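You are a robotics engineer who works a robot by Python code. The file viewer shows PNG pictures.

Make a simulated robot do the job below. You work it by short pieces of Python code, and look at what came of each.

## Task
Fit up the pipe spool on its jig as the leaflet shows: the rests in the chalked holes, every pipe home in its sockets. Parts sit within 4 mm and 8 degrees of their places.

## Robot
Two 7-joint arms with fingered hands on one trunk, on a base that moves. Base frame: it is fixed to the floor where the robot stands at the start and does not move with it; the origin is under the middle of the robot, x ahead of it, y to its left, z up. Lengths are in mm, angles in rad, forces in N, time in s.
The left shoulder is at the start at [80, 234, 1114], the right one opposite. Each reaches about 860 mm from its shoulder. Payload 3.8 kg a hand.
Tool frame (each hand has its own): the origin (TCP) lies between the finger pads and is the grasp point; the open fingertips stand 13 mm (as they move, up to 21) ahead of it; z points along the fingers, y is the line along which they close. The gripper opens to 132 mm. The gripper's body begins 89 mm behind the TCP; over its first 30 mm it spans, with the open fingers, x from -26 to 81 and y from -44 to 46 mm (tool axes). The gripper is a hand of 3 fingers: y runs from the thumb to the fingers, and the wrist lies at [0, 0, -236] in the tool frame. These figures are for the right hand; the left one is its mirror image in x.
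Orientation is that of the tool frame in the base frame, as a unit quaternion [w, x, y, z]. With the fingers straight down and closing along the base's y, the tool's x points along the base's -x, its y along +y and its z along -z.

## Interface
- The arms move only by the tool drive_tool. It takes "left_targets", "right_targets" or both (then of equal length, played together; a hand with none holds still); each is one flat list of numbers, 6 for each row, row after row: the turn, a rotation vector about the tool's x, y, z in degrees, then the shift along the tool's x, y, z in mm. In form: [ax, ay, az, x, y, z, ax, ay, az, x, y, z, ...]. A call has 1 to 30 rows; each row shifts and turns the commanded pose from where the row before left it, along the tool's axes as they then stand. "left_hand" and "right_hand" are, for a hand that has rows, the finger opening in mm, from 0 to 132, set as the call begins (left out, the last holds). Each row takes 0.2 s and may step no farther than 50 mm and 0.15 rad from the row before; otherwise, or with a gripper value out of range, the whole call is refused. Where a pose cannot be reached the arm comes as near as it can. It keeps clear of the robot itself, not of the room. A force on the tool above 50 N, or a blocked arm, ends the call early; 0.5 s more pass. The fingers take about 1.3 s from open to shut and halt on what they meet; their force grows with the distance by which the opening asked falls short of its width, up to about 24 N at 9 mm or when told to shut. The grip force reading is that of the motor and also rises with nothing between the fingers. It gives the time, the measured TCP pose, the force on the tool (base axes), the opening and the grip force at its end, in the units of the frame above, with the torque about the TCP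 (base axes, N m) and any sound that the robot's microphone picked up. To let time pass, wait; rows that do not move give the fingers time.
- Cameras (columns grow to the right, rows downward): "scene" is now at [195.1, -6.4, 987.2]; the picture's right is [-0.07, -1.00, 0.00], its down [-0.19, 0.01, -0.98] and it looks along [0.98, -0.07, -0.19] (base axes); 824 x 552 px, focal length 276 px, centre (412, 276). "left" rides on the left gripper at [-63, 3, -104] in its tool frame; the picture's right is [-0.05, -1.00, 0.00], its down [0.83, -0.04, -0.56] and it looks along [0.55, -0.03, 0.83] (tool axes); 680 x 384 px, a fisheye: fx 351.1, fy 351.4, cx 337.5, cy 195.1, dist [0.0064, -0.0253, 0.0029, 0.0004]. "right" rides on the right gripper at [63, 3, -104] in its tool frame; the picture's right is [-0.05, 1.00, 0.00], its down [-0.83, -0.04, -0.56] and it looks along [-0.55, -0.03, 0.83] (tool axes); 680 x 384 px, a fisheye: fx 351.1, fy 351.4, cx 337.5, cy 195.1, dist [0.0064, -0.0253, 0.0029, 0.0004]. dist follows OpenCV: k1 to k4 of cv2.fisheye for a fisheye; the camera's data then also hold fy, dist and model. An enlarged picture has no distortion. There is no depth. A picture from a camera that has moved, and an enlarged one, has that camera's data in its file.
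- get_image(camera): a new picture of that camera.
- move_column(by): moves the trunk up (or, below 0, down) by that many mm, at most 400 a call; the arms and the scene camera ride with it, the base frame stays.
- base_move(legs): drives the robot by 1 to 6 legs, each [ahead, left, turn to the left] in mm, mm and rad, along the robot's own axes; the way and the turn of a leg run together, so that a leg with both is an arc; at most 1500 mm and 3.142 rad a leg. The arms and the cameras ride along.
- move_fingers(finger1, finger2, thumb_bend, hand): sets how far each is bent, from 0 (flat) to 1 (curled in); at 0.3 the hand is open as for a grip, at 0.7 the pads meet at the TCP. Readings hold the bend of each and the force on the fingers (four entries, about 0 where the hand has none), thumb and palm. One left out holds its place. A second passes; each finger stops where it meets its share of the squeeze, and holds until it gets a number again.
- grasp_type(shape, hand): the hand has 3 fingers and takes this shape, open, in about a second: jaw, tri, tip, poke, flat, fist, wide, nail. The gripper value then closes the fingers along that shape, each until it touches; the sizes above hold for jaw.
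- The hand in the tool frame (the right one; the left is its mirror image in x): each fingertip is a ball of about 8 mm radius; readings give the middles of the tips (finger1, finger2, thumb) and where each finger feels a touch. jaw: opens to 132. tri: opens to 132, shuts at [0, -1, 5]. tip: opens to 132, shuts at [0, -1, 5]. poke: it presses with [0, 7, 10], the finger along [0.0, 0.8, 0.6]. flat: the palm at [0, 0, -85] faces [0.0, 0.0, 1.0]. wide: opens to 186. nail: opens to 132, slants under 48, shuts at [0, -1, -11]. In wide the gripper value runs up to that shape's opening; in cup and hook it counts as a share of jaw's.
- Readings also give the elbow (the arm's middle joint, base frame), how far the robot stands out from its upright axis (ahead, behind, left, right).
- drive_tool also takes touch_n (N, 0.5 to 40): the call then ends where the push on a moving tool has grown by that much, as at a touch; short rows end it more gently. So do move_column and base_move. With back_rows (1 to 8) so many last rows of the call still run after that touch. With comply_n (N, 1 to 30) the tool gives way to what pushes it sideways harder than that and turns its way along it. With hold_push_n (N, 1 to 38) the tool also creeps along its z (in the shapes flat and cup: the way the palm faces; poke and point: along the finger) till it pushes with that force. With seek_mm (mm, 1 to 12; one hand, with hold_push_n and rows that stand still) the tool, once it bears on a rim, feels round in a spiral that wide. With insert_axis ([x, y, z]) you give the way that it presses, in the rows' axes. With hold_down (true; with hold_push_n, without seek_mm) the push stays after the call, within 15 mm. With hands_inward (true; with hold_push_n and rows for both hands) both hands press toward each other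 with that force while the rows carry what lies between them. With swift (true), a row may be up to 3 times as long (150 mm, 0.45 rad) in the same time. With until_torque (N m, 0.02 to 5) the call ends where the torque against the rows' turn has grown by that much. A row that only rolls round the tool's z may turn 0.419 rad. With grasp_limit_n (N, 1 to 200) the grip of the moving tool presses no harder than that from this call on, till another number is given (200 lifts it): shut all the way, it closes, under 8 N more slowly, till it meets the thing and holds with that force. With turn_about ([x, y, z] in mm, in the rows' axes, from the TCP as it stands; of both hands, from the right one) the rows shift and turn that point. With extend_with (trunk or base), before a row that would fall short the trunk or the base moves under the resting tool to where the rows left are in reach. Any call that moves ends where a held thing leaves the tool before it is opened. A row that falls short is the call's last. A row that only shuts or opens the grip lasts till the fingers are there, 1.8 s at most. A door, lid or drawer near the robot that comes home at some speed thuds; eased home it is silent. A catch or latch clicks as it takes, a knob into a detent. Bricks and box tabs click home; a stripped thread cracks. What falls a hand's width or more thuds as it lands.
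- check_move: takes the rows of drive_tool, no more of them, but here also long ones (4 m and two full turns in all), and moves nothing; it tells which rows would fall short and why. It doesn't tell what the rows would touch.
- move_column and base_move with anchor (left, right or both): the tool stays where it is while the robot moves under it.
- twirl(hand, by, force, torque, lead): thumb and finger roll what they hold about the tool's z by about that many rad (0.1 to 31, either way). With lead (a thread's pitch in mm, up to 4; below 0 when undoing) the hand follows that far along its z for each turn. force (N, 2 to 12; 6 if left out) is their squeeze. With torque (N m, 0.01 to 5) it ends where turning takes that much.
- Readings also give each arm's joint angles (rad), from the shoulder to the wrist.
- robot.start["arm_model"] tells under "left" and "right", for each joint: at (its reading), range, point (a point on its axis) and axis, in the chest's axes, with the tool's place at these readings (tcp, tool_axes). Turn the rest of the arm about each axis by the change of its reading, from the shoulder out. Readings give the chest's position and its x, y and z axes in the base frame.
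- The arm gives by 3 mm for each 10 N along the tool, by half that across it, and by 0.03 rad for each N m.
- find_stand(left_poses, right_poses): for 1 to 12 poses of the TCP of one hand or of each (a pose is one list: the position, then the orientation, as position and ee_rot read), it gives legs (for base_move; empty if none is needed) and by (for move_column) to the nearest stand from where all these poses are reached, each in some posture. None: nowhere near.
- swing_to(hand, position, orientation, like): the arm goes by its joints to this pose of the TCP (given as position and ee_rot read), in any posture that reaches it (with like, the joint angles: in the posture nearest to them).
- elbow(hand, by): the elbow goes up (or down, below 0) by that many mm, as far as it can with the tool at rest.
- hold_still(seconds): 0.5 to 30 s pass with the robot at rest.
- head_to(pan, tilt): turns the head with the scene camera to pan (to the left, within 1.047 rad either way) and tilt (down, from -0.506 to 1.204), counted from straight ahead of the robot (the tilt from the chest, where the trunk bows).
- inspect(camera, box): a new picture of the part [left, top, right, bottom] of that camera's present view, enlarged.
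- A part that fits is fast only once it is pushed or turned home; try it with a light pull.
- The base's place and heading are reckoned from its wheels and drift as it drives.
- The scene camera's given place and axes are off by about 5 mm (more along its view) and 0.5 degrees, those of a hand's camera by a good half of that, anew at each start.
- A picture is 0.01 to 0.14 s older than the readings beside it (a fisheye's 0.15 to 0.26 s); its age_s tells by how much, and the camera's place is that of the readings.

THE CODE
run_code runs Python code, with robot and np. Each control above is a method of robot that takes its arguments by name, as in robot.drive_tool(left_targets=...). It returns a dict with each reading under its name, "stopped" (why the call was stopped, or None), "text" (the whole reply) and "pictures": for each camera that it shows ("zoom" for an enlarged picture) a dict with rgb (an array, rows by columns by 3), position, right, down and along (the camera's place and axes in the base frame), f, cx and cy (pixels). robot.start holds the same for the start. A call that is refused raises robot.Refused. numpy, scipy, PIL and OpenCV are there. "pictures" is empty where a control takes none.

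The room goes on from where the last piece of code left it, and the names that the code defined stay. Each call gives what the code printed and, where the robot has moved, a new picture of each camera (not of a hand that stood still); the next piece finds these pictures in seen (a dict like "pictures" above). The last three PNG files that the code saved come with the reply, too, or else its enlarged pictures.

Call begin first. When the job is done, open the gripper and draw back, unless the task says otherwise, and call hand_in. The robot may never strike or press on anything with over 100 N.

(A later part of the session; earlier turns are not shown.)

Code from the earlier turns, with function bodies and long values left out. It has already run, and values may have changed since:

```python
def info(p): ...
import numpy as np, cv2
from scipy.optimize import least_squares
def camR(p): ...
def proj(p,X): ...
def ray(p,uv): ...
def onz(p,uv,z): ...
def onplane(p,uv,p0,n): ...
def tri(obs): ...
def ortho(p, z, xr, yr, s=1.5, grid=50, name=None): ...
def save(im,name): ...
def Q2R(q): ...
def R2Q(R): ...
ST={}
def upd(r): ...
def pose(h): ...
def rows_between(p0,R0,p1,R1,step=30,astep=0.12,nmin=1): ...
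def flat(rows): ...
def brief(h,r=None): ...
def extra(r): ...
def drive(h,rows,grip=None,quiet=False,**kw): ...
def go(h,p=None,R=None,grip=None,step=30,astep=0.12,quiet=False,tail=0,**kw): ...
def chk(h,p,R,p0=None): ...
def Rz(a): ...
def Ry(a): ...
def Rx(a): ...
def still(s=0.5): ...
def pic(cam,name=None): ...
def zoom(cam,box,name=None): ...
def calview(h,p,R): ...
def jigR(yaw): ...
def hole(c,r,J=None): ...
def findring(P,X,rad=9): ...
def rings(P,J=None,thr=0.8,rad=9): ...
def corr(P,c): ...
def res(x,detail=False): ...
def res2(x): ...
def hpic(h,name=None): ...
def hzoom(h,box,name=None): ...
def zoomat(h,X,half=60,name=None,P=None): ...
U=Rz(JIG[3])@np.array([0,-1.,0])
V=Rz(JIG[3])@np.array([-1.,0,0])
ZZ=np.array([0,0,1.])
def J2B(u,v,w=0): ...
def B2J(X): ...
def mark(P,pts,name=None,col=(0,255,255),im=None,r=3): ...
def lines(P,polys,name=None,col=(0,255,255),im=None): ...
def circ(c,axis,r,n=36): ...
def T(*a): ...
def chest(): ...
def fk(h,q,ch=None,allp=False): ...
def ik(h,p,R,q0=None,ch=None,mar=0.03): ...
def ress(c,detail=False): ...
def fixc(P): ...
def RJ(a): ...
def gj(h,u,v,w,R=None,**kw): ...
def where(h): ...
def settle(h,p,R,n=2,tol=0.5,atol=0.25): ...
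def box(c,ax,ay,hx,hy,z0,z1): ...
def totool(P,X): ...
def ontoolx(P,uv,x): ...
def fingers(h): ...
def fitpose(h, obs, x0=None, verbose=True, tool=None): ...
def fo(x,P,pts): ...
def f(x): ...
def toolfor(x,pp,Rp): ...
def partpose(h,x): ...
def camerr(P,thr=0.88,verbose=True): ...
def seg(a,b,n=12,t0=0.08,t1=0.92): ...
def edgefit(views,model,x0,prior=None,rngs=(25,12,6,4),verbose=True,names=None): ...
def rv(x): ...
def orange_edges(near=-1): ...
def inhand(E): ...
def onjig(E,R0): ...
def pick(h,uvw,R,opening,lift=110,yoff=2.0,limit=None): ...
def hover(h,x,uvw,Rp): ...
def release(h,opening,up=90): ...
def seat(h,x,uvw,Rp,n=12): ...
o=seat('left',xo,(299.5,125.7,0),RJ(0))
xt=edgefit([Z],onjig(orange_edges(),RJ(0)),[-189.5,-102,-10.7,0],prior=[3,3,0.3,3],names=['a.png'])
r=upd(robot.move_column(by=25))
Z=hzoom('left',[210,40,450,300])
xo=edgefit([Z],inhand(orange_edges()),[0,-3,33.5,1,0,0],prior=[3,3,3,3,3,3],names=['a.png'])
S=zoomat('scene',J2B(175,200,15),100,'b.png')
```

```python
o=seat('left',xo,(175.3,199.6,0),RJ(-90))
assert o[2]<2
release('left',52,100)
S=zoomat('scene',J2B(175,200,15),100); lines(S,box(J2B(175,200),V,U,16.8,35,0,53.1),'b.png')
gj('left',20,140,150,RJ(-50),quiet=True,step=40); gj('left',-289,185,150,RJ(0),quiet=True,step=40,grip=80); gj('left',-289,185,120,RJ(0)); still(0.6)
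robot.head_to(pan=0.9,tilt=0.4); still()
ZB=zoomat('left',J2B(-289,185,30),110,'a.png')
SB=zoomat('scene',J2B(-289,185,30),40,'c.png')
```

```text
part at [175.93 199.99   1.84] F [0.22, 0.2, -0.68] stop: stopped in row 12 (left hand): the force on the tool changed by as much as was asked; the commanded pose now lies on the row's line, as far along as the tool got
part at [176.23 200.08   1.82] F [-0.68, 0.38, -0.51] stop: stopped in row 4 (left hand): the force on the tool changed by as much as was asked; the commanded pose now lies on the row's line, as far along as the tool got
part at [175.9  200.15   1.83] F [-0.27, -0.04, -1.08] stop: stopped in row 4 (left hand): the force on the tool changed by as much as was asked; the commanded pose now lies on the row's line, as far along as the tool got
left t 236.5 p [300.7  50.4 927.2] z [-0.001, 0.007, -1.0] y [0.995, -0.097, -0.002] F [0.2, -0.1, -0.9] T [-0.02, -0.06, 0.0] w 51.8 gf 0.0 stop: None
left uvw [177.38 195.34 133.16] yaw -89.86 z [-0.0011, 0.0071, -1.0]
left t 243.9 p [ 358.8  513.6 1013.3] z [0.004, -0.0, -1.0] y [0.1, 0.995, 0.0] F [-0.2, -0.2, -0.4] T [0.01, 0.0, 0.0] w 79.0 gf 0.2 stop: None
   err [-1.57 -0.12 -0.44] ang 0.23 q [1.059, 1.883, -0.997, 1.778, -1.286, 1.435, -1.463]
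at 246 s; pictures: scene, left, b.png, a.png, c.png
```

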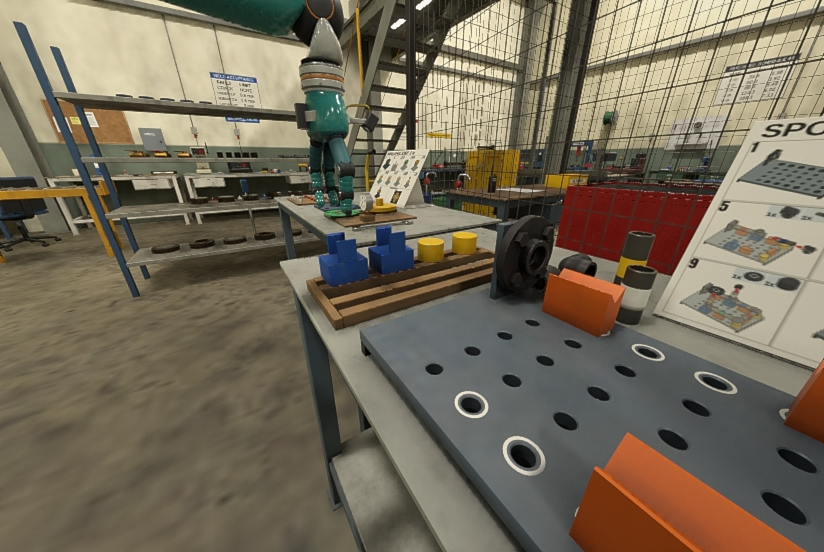

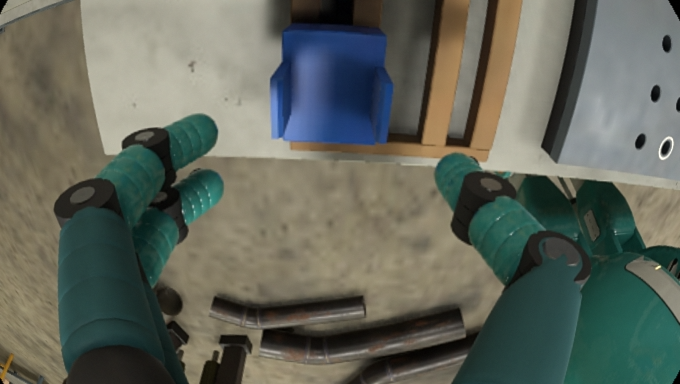

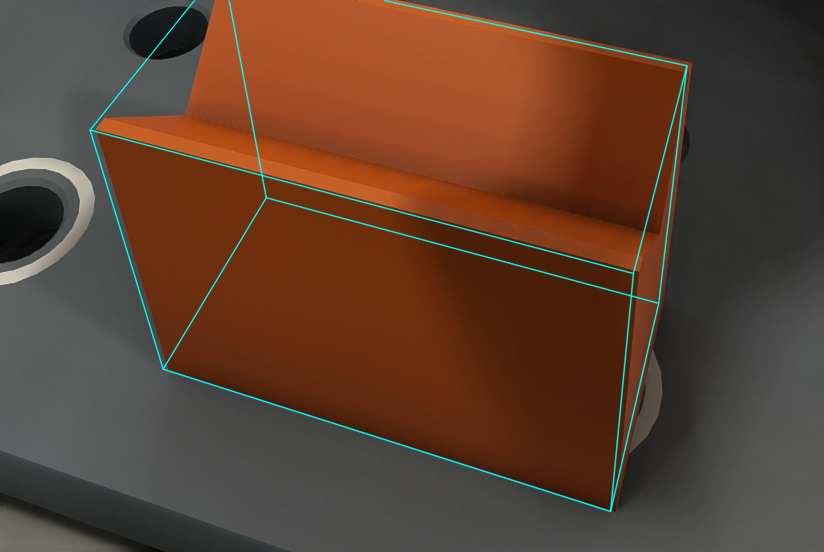

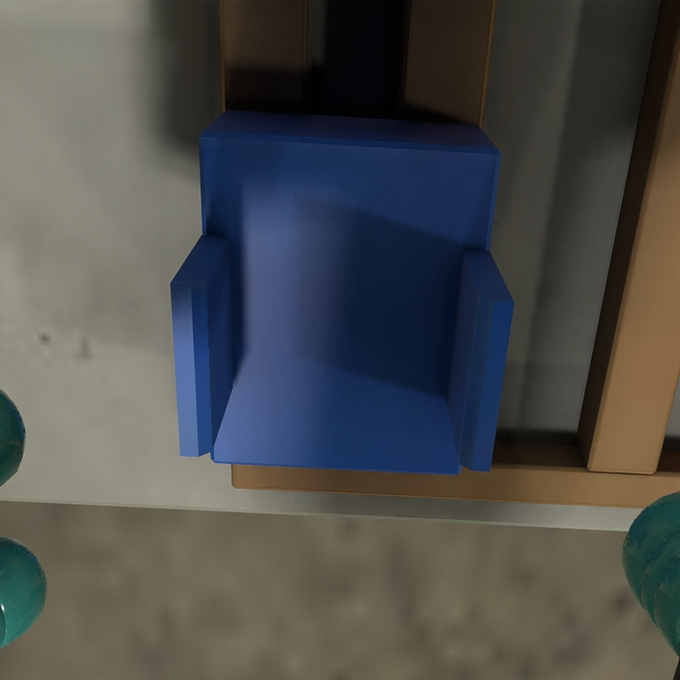

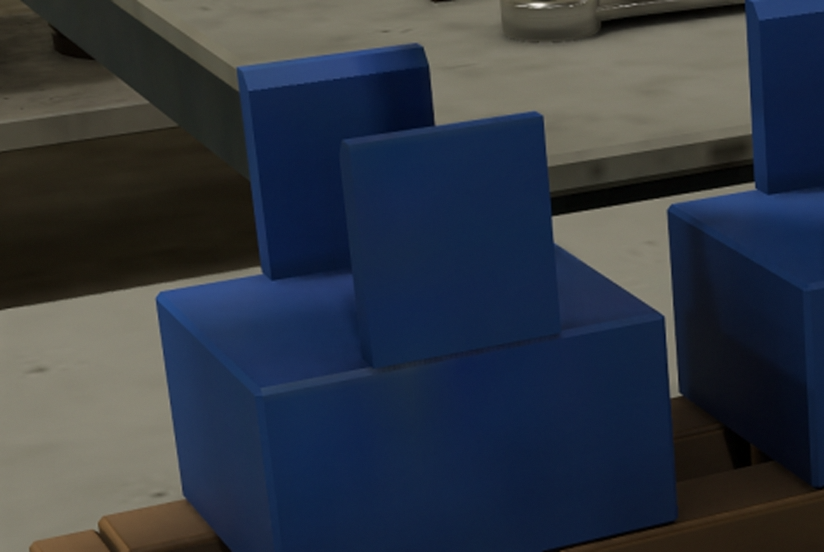

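```python
# part frame tool-like: x toward robot (camera side = -x), y left, z down
def bpts(d):
    b,h1,c,h2,g=d
    hp=[((-35,b,-h1),(199,137)),((-35,-b,-h1),(501,153)),((35,b,-h1),(211,462)),((-35,b,0),(225,111)),((-35,-b,0),(479,124)),
        ((-c,b,-h2),(171,283)),((-c,-b,-h2),(514,302)),((c,b,-h2),(180,456)),((c,-b,-h2),(491,471)),((-c,g,-h1),(229,238)),((-c,-g,-h1),(463,252))]
    sp=[((35,b,-h1),(158,292)),((35,-b,-h1),(258,391)),((-35,-b,-h1),(664,314)),((-35,-b,0),(677,521)),((35,b,0),(184,497)),((c,-b,-h2),(352,143)),((-c,-b,-h2),(543,115)),((c,b,-h2),(237,66)),((c,-b,-h1),(373,367)),((-c,-b,-h1),(561,334)),((c,g,-h1),(272,279))]
    return hp,sp
def f(x):
    hp,sp=bpts(x[4:9]); Rb=Rz(x[3])@RJ(0); c=J2B(*x[:3])
    return np.concatenate([proj(ZB,c+Rb@np.array(m))-uv for m,uv in hp]+[0.6*(proj(SB,c+x[9:12]+Rb@np.array(m))-uv) for m,uv in sp]+[x[9:12]*0.5])
s=least_squares(f,[-289,185,-10.7,0,30,39,17,76,24,0,0,0]); print(s.x,s.fun.round(0))
```

```text
[-289.06  187.03  -14.96    0.15   29.73   39.19   16.09   76.73   24.29    2.87    4.9    -0.43] [-0. -3.  0. -1.  1.  1. -1.  1.  2.  2.  0.  2. -1.  1.  1. -0. -2. -0. -0. -0.  0. -2. -2. -1.  0.  0.  1. -1.  1.  1. -0. -0. -1.  1.  0. -0. -0. -1.  1.
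  1.  0. -1. -0.  0.  1.  2. -0.]
at 246 s; pictures: none, as the robot has not moved
```

```python
def blue_edges(s=0.99):
    a,b,h1,c,h2,g=np.array([35,29.7,39.2,16.1,76.7,24.3])*s
    E=[seg((-a,b,0),(-a,-b,0)),seg((a,g-3,-h1),(a,-g+3,-h1))]
    for k in(1,-1):
        E+=[seg((-a,k*b,0),(-a,k*b,-h1),8),seg((-c,k*b,-h2),(c,k*b,-h2)),seg((-c,k*b,-h1),(-c,k*b,-h2),8),seg((-a,k*b,-h1),(-c,k*b,-h1),6),seg((c,k*b,-h2),(c,k*(b-3),-h2),3)]
    return E
xt=edgefit([ZB],onjig(blue_edges(),RJ(0)),[-289,187,-12,0],prior=[3,3,3,3],rngs=(12,6,4),names=['a.png'])
pick('left',(xt[0],xt[1],26),RJ(0),78,lift=130)
gj('left',-20,130,160,RJ(-45),quiet=True); gj('left',125,90,140,RJ(-90)); still(0.6)
robot.head_to(pan=0.3,tilt=0.35); still()
Z=hzoom('left',[160,0,520,360],'b.png'); S=zoomat('scene',pose('left')[0]-[0,0,10],80,'c.png')
```

```text
fit [-289.12  185.96  -11.53    0.07] n 102 med 0.38 in2px 0.92
left uvw [-292.32  185.8    26.56] yaw -0.11 z [0.0039, -0.0022, -1.0]
left t 252.5 p [358.8 515.9 918.9] z [0.002, -0.0, -1.0] y [0.102, 0.995, 0.0] F [-0.1, -1.4, 0.1] T [0.02, -0.02, -0.01] w 53.3 gf 24.0 stop: None
  bend [0.55, 0.55, 0.53] ff [10.9, 10.9, 0.1, 0.0, 23.1, 0.0] tips [[-12.4, 34.1, 5.1], [12.1, 33.0, 5.8], [0.1, -36.8, 3.9]]
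load [0.14, -0.19, -4.72] w 53.3
left t 259.6 p [ 413.9   90.7 1035.4] z [0.006, -0.003, -1.0] y [0.995, -0.103, 0.006] F [0.6, -0.4, -4.5] T [0.0, 0.0, -0.03] w 53.3 gf 23.7 stop: None
   err [ 0.35 -1.6   1.66] ang 0.41 q [1.614, 0.867, -1.051, 1.883, -1.456, 1.742, -1.873]
at 262 s; pictures: scene, left, a.png, b.png, c.png
```

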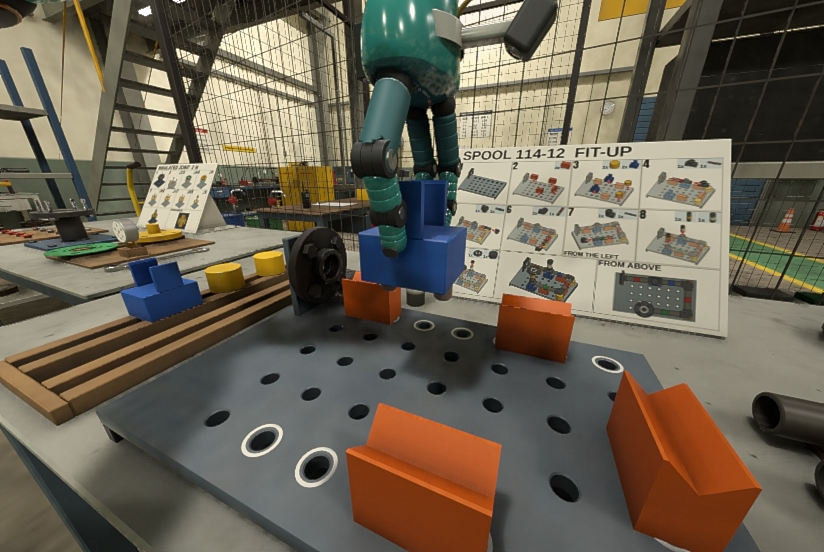

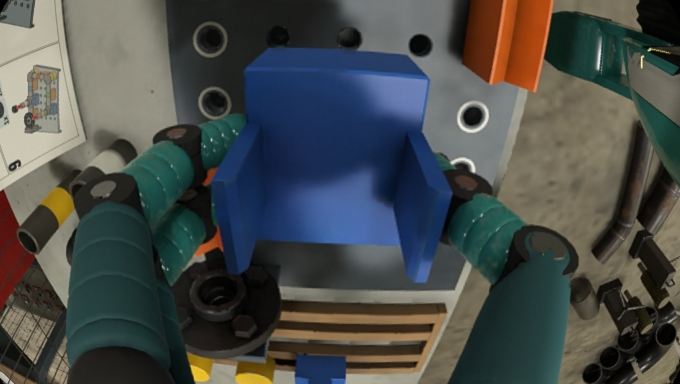

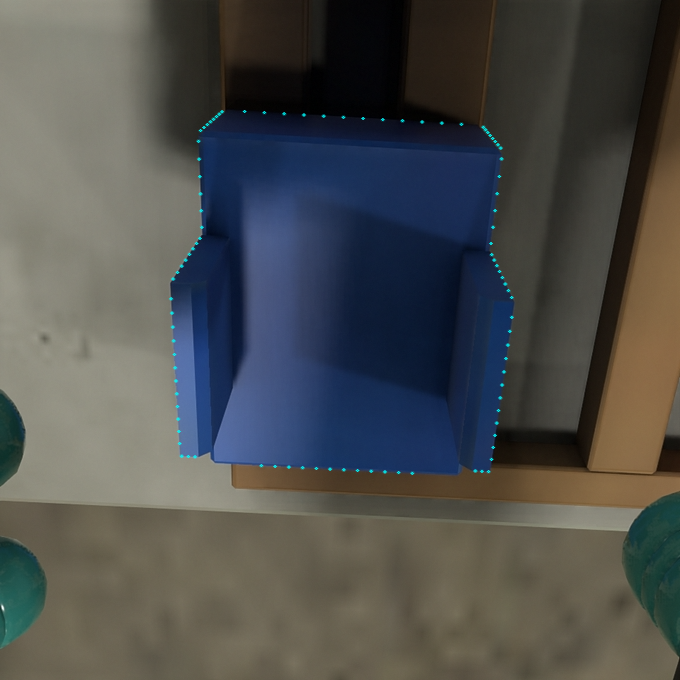

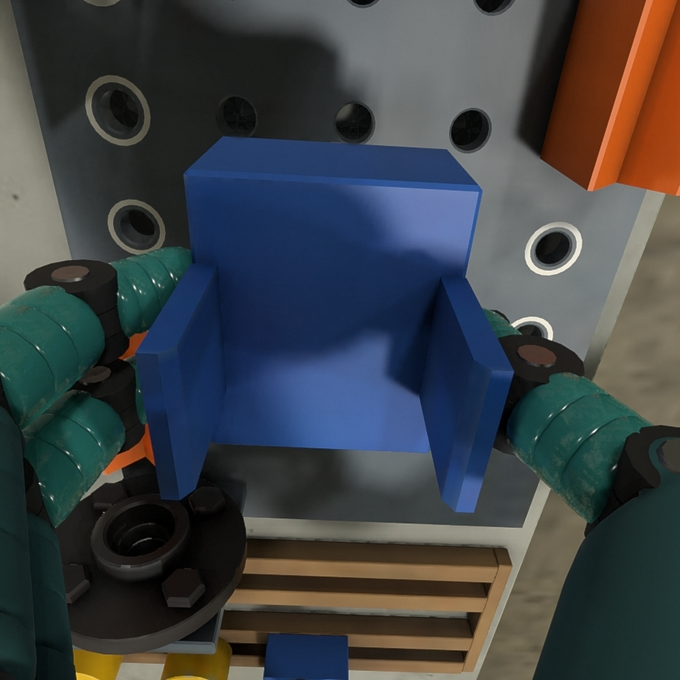

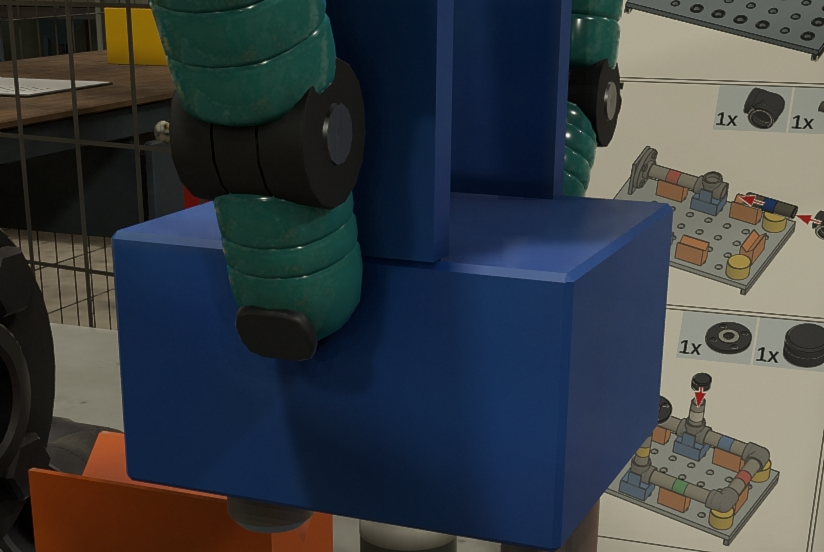

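```python
xo=edgefit([Z],inhand(blue_edges()),[0,-2.5,37.5,0,0,0],prior=[3,3,3,3,3,3],rngs=(16,8,4),names=['a.png'])
gj('left',125,0,130,RJ(-90),quiet=True)
robot.head_to(pan=0.2,tilt=0.4)
hover('left',xo,(125,0,22),RJ(-90)); camerr(hpic('left')); brief('left')
S=zoomat('scene',J2B(125,0,15),50,'b.png')
```

```text
fit [ 1.88 -2.22 38.08 -0.05  0.73  0.07] n 104 med 0.48 in2px 0.89
left uvw [126.17  -2.43  60.76] yaw -89.7 z [0.0008, -0.0128, -0.9999]
part at [124.78  -0.28  22.65]
rings seen minus model (u,v): [((1, 4), [1.3, -0.8]), ((2, 4), [0.9, -0.9])]
left t 268.2 p [505.4  81.9 954.5] z [0.001, -0.013, -1.0] y [0.996, -0.095, 0.002] F [-0.2, -0.6, -4.4] T [0.02, 0.02, 0.03] w 53.3 gf 23.5 stop: None
at 268 s; pictures: scene, left, a.png, b.png
```

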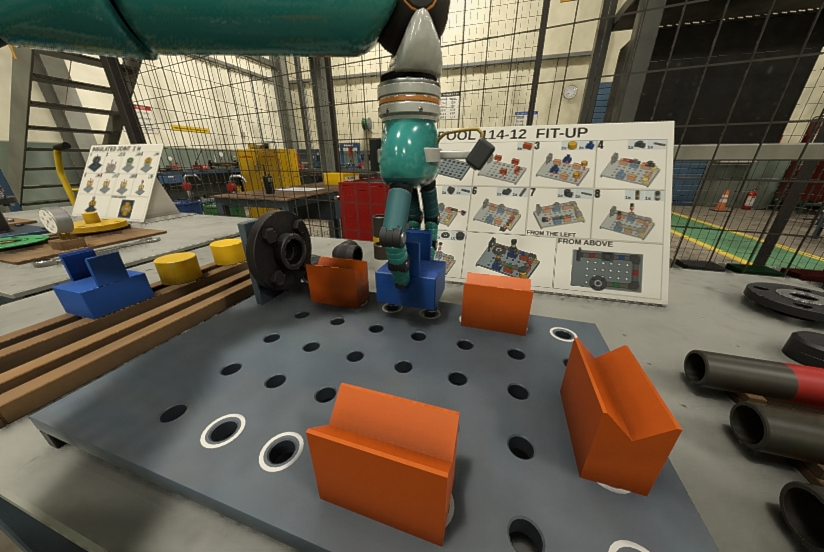

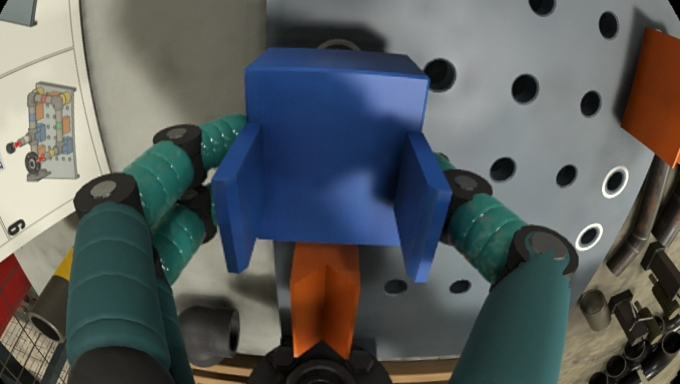

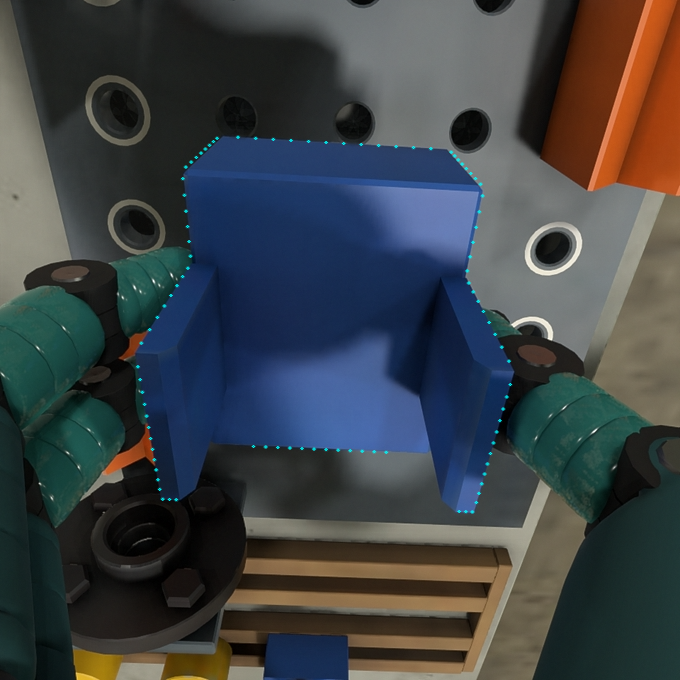

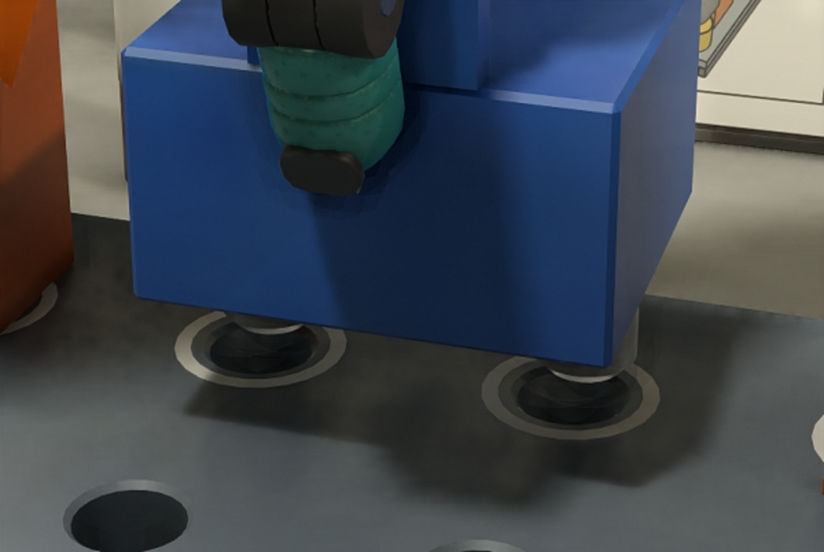

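```python
o=seat('left',xo,(124.2,0,0),RJ(-90),n=14)
assert o[2]<2.5
release('left',78,110)
S=zoomat('scene',J2B(125,0,25),50); lines(S,box(J2B(125,0),V,U,29.4,34.7,0,38.8),'b.png')
gj('left',-20,130,160,RJ(-50),quiet=True,step=40); gj('left',-289,90,160,RJ(0),quiet=True,step=40,grip=80); gj('left',-289,90,120,RJ(0)); still(0.6)
ZB=zoomat('left',J2B(-289,90,30),110)
xt=edgefit([ZB],onjig(blue_edges(),RJ(0)),[-289,90,-11.5,0],prior=[3,3,1,3],rngs=(16,8,4),names=['a.png'])
```

```text
part at [123.32   0.29   0.26] F [-0.33, 0.41, -1.06] stop: stopped in row 12 (left hand): the force on the tool changed by as much as was asked; the commanded pose now lies on the row's line, as far along as the tool got
part at [123.63  -1.21   0.05] F [-1.89, 3.32, 10.74] stop: None
left t 275.6 p [505.1  81.7 932.6] z [-0.001, -0.017, -1.0] y [0.995, -0.1, 0.001] F [-0.1, 0.3, -0.1] T [-0.01, -0.03, 0.0] w 76.3 gf 0.1 stop: None
left uvw [126.94  -1.8  141.16] yaw -89.95 z [-0.0032, -0.0083, -1.0]
left t 282.9 p [ 453.9  504.7 1015.4] z [-0.004, 0.004, -1.0] y [0.102, 0.995, 0.004] F [0.8, -0.1, -0.6] T [0.0, -0.01, 0.05] w 78.2 gf 0.1 stop: None
   err [-0.99  0.47  1.66] ang 0.34 q [1.264, 1.569, -1.018, 1.44, -1.428, 1.616, -1.48]
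fit [-288.75   89.23  -10.1     0.09] n 102 med 0.33 in2px 0.9
at 283 s; pictures: scene, left, b.png, a.png
```

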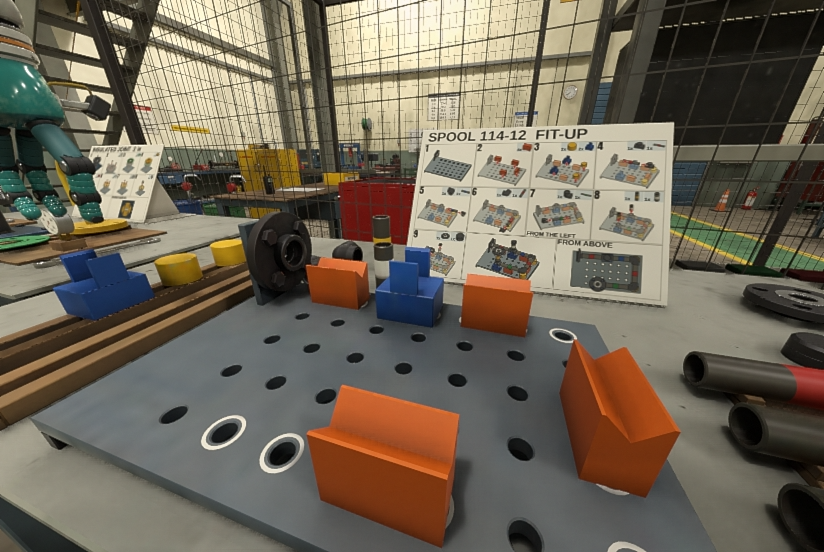

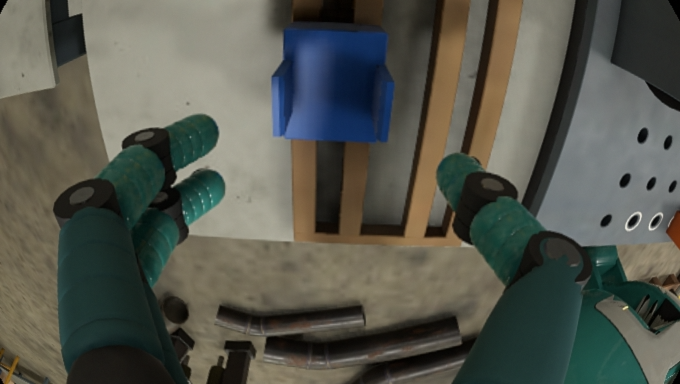

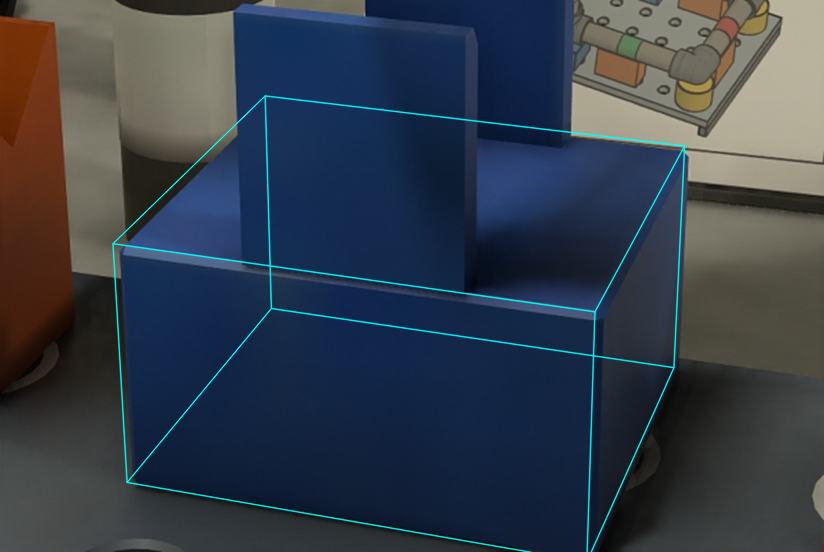

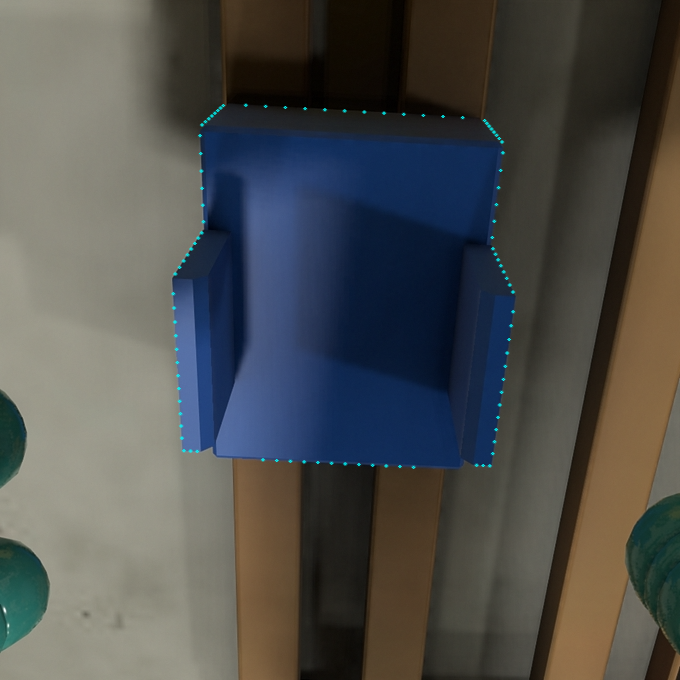

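```python
pick('left',(xt[0],xt[1],26),RJ(0),78,lift=130)
gj('left',-100,140,160,RJ(-35),quiet=True); gj('left',75,180,130,RJ(-90)); still(0.6)
Z=hzoom('left',[160,0,520,360])
xo=edgefit([Z],inhand(blue_edges()),[1,-2.5,37.5,0,0,0],prior=[3,3,3,3,3,3],rngs=(16,8,4),names=['a.png'])
robot.head_to(pan=0.6,tilt=0.6)
hover('left',xo,(75,200,22),RJ(-90)); camerr(hpic('left')); brief('left')
S=zoomat('scene',J2B(75,200,15),90,'b.png')
```

```text
left uvw [-290.9    87.77   26.26] yaw 0.34 z [0.0043, 0.0058, -1.0]
left t 289.2 p [457.3 505.5 919.8] z [0.004, 0.006, -1.0] y [0.094, 0.996, 0.006] F [0.1, -1.3, 0.5] T [0.0, -0.01, -0.02] w 53.1 gf 23.9 stop: None
  bend [0.55, 0.55, 0.53] ff [10.7, 11.5, 0.1, 0.0, 23.5, 0.0] tips [[-12.4, 32.9, 4.7], [12.0, 33.3, 4.8], [0.3, -36.3, 4.0]]
load [-0.34, 0.09, -4.85] w 53.1
left t 296.2 p [ 328.8  150.6 1025.1] z [0.004, -0.004, -1.0] y [0.995, -0.103, 0.004] F [-0.1, 0.7, -5.3] T [-0.01, 0.03, -0.02] w 52.7 gf 24.4 stop: None
   err [-0.19 -0.44  1.36] ang 0.39 q [1.484, 1.096, -0.983, 2.258, -1.395, 1.698, -1.747]
fit [ 0.51 -3.22 38.77  0.52 -0.23  0.19] n 104 med 0.41 in2px 0.91
left uvw [ 74.45 199.14  57.86] yaw -89.62 z [0.0074, 0.0067, -0.9999]
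part at [ 73.67 202.11  19.07]
no rings
left t 302.3 p [310.  153.5 951.6] z [0.007, 0.007, -1.0] y [0.996, -0.093, 0.007] F [-0.2, 0.4, -4.9] T [0.0, -0.03, 0.0] w 52.7 gf 24.3 stop: None
at 302 s; pictures: scene, left, a.png, b.png
```

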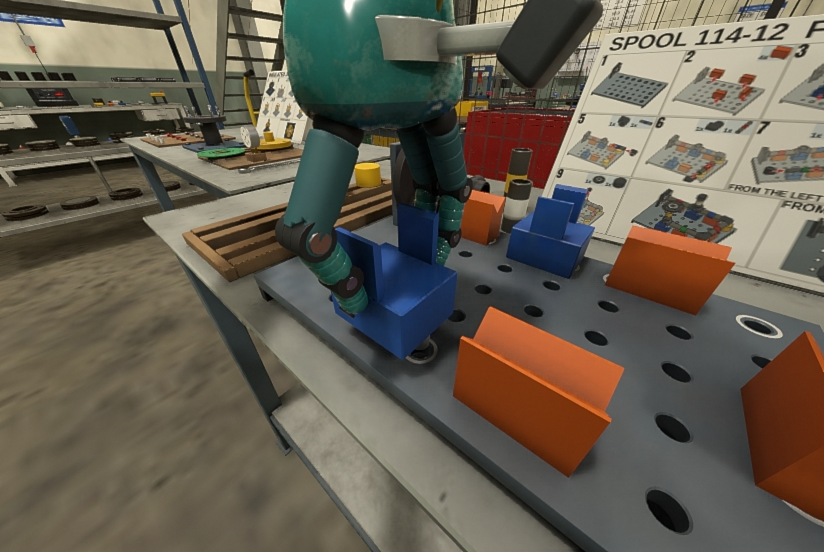

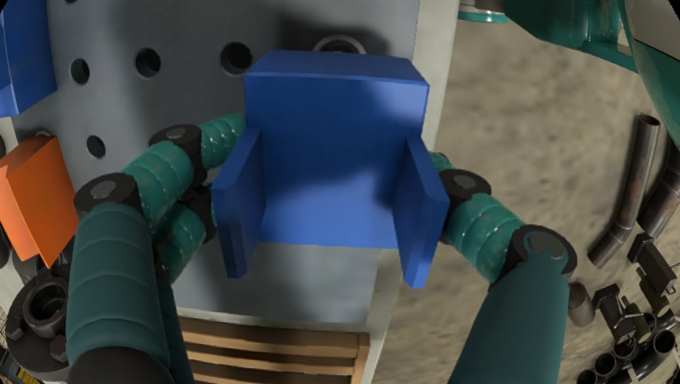

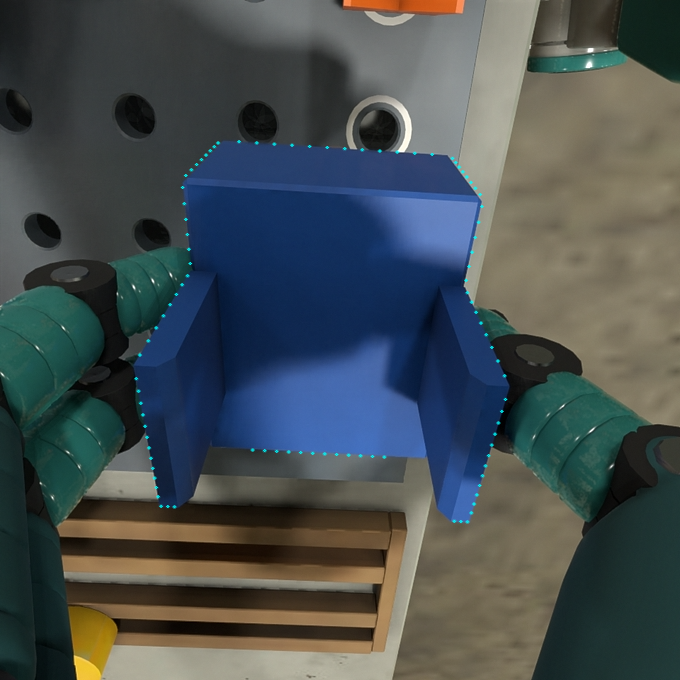

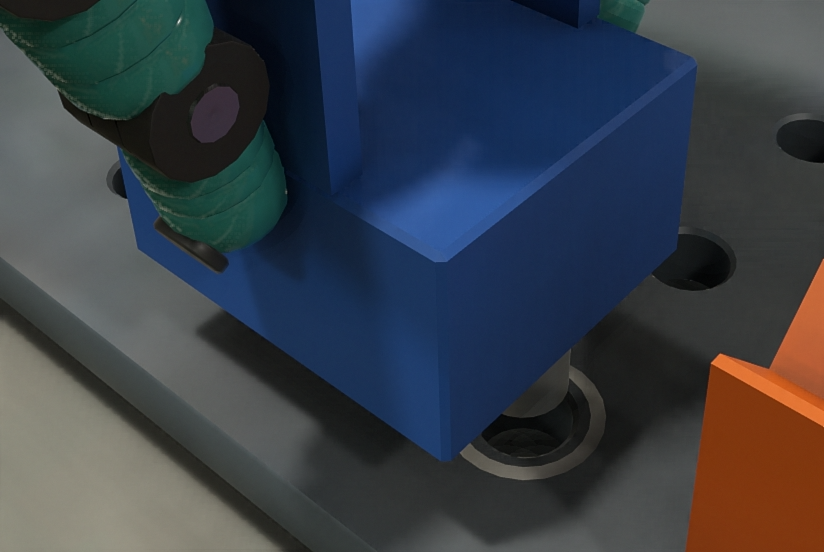

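```python
pt,Rt=toolfor(xo,J2B(75,200,19),RJ(-90)); settle('left',pt,Rt,n=2,tol=0.9,atol=0.5); print(B2J(partpose('left',xo)[0]))
o=seat('left',xo,(75,200,0),RJ(-90),n=14)
assert o[2]<2.5
release('left',78,110)
S=zoomat('scene',J2B(75,200,25),90); lines(S,box(J2B(75,200),V,U,29.4,34.7,0,38.8),'b.png')
gj('left',-100,140,160,RJ(-35),quiet=True,step=40); gj('left',-289,60,160,RJ(0),quiet=True,step=40,grip=76); gj('left',-289,-6,110,RJ(0)); still(0.6)
ZB=zoomat('left',J2B(-289,-6,20),100)
def yel(x,P):
    return [circ(J2B(x[0],x[1],x[2]),ZZ,x[3],48)]
xt=edgefit([ZB],yel,[-289,-6,28,25],prior=[3,3,0.1,3],rngs=(16,8,4),names=['a.png'])
```

```text
left uvw [ 74.1  196.67  57.96] yaw -89.86 z [0.0058, 0.0025, -1.0]
[ 73.47 199.67  19.17]
part at [ 76.17 201.4   -1.44] F [0.36, 0.91, -1.78] stop: stopped in row 11 (left hand): the force on the tool changed by as much as was asked; the commanded pose now lies on the row's line, as far along as the tool got
part at [ 75.93 201.    -2.05] F [-2.3, 0.05, 8.22] stop: None
left t 312.2 p [310.5 151.2 931.2] z [0.014, 0.005, -1.0] y [0.995, -0.096, 0.014] F [0.5, -0.6, 0.4] T [0.02, 0.0, -0.01] w 76.3 gf 0.0 stop: None
left uvw [ 76.33 197.85 142.46] yaw -89.79 z [0.0144, 0.005, -0.9999]
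left t 319.0 p [ 550.2  493.5 1006.9] z [0.004, 0.002, -1.0] y [0.098, 0.995, 0.002] F [-0.3, 0.6, -0.7] T [0.0, 0.02, 0.01] w 76.6 gf 0.1 stop: None
   err [-0.21 -1.14  3.16] ang 0.28 q [1.417, 1.199, -1.07, 0.906, -1.583, 1.669, -1.653]
fit [-289.21   -6.8    28.     27.01] n 53 med 0.47 in2px 0.91
at 320 s; pictures: scene, left, b.png, a.png
```

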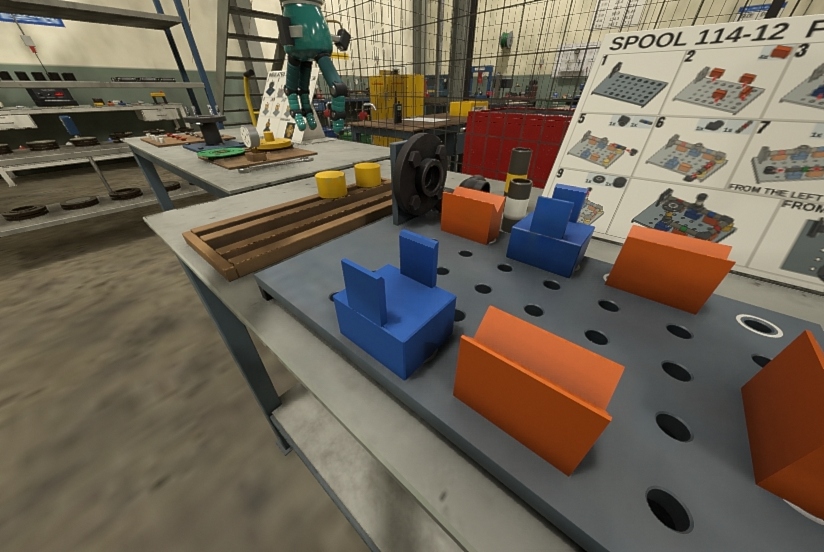

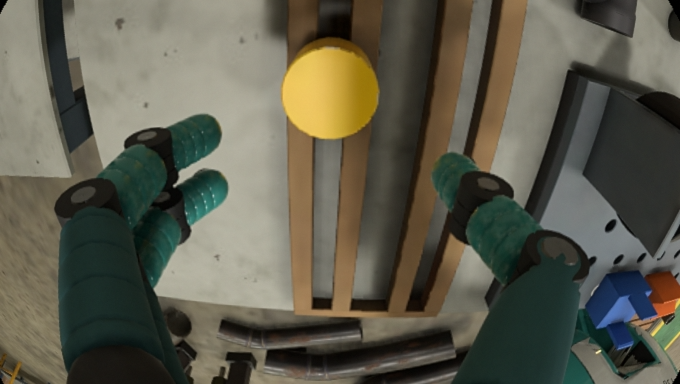

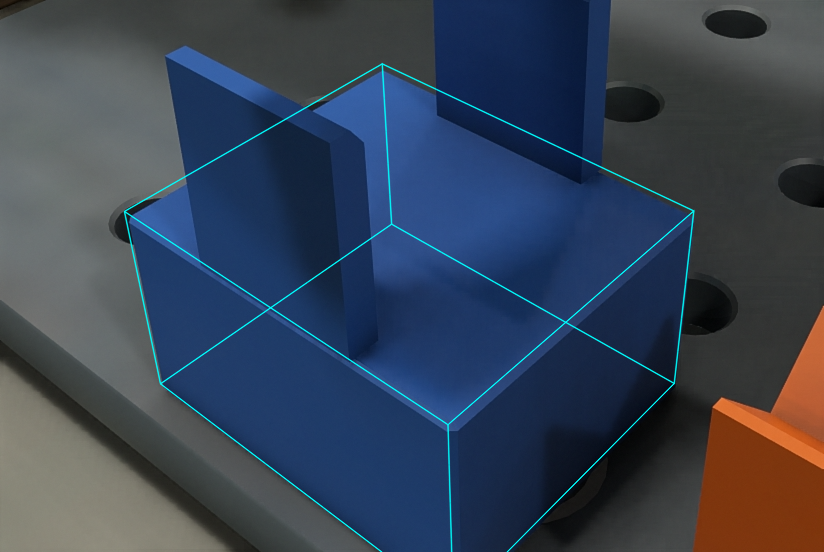

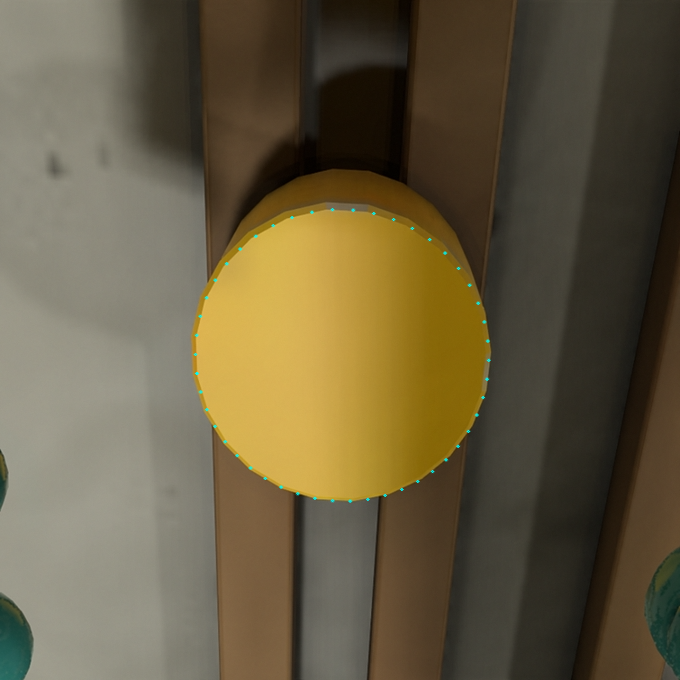

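```python
pick('left',(xt[0],xt[1],18),RJ(0),74,lift=140,yoff=1.0)
gj('left',-200,110,160,RJ(0),quiet=True); gj('left',100,110,160,RJ(0),quiet=True,step=40); gj('left',300,200,130,RJ(0)); still(0.6)
Z=hzoom('left',[200,20,470,290])
def yellow_edges():
    t=np.radians(np.linspace(125,235,16)); t2=np.radians(np.linspace(0,360,49))
    return [np.c_[27.8*np.cos(t),27.8*np.sin(t),0*t], np.c_[27*np.cos(t2),27*np.sin(t2),0*t2-38.8]]
xo=edgefit([Z],inhand(yellow_edges()),[0,-2,28.7,0,0,0],prior=[3,3,1,1,1,0.01],rngs=(20,8,4),names=['a.png'])
robot.head_to(pan=-0.5,tilt=0.4); still()
S=zoomat('scene',pose('left')[0]-[0,0,20],130,'b.png')
```

```text
left uvw [-290.48   -7.14   18.06] yaw 0.0 z [-0.0041, -0.0018, -1.0]
left t 325.1 p [551.7 495.9 911.5] z [-0.004, -0.002, -1.0] y [0.1, 0.995, -0.002] F [0.1, -0.8, 0.3] T [0.04, 0.0, -0.01] w 47.5 gf 24.1 stop: None
  bend [0.56, 0.56, 0.55] ff [11.1, 11.2, 0.0, 0.1, 22.6, 0.0] tips [[-11.6, 30.8, 4.7], [12.1, 30.6, 4.9], [0.2, -32.5, 3.8]]
load [0.28, 0.23, -2.26] w 46.9
left t 333.9 p [ 285.4  -70.6 1025.8] z [0.002, -0.002, -1.0] y [0.108, 0.994, -0.002] F [0.7, -0.1, -2.2] T [-0.01, -0.02, -0.02] w 47.1 gf 23.4 stop: None
   err [-1.22  0.24  2.06] ang 0.48 q [1.775, 0.412, -1.162, 1.92, -1.443, 1.646, 0.204]
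fit [ 0.54 -0.08 31.46  0.16 -0.15 -0.  ] n 71 med 0.55 in2px 0.92
at 337 s; pictures: scene, left, a.png, b.png
```

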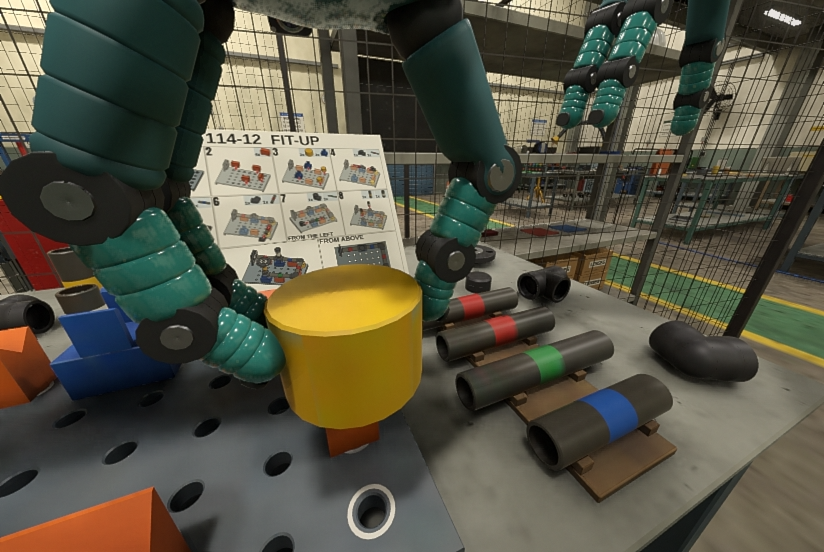

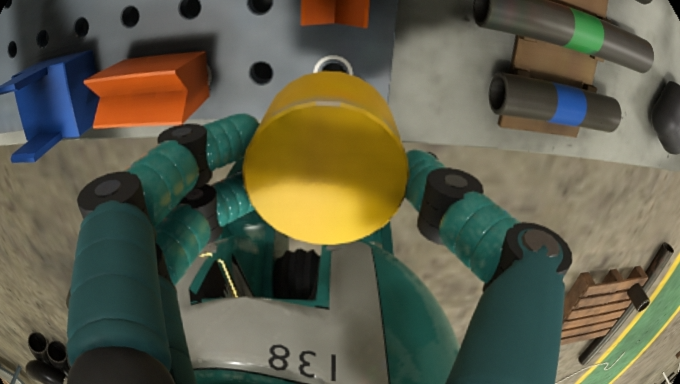

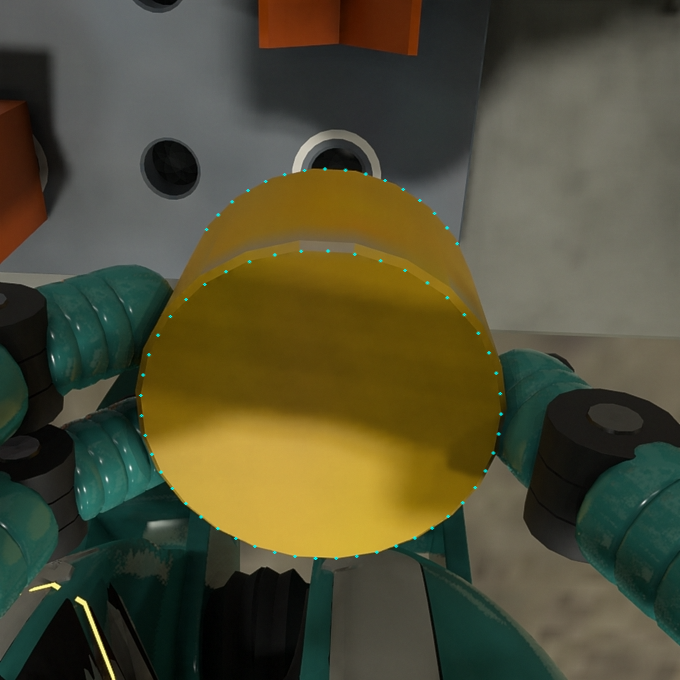

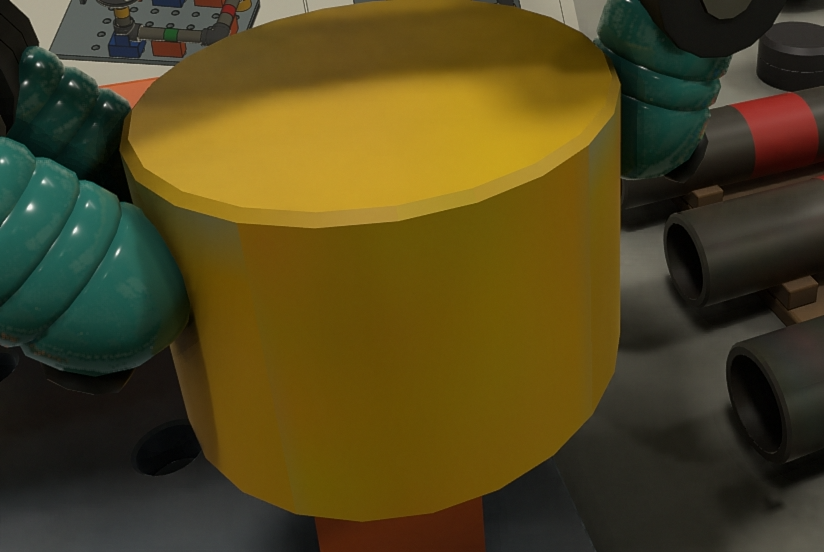

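```python
xo=np.array([0.1,-0.1,29.5,0,0,0])
robot.head_to(pan=-0.5,tilt=0.7)
hover('left',xo,(300,200,22),RJ(0)); 
S=zoomat('scene',J2B(300,200,15),90,'a.png')
o=seat('left',xo,(300,200,0),RJ(0),n=14)
S=zoomat('scene',J2B(300,200,15),90); lines(S,[circ(J2B(300,200,0),ZZ,27.5),circ(J2B(300,200,38.8),ZZ,27)],'b.png');
```

```text
left uvw [300.9  199.33  51.46] yaw 0.0 z [0.0022, 0.0039, -1.0]
part at [300.88 199.38  21.96]
part at [299.13 200.28   0.56] F [0.78, -2.55, 10.82] stop: None
at 345 s; pictures: scene, left, a.png, b.png
```

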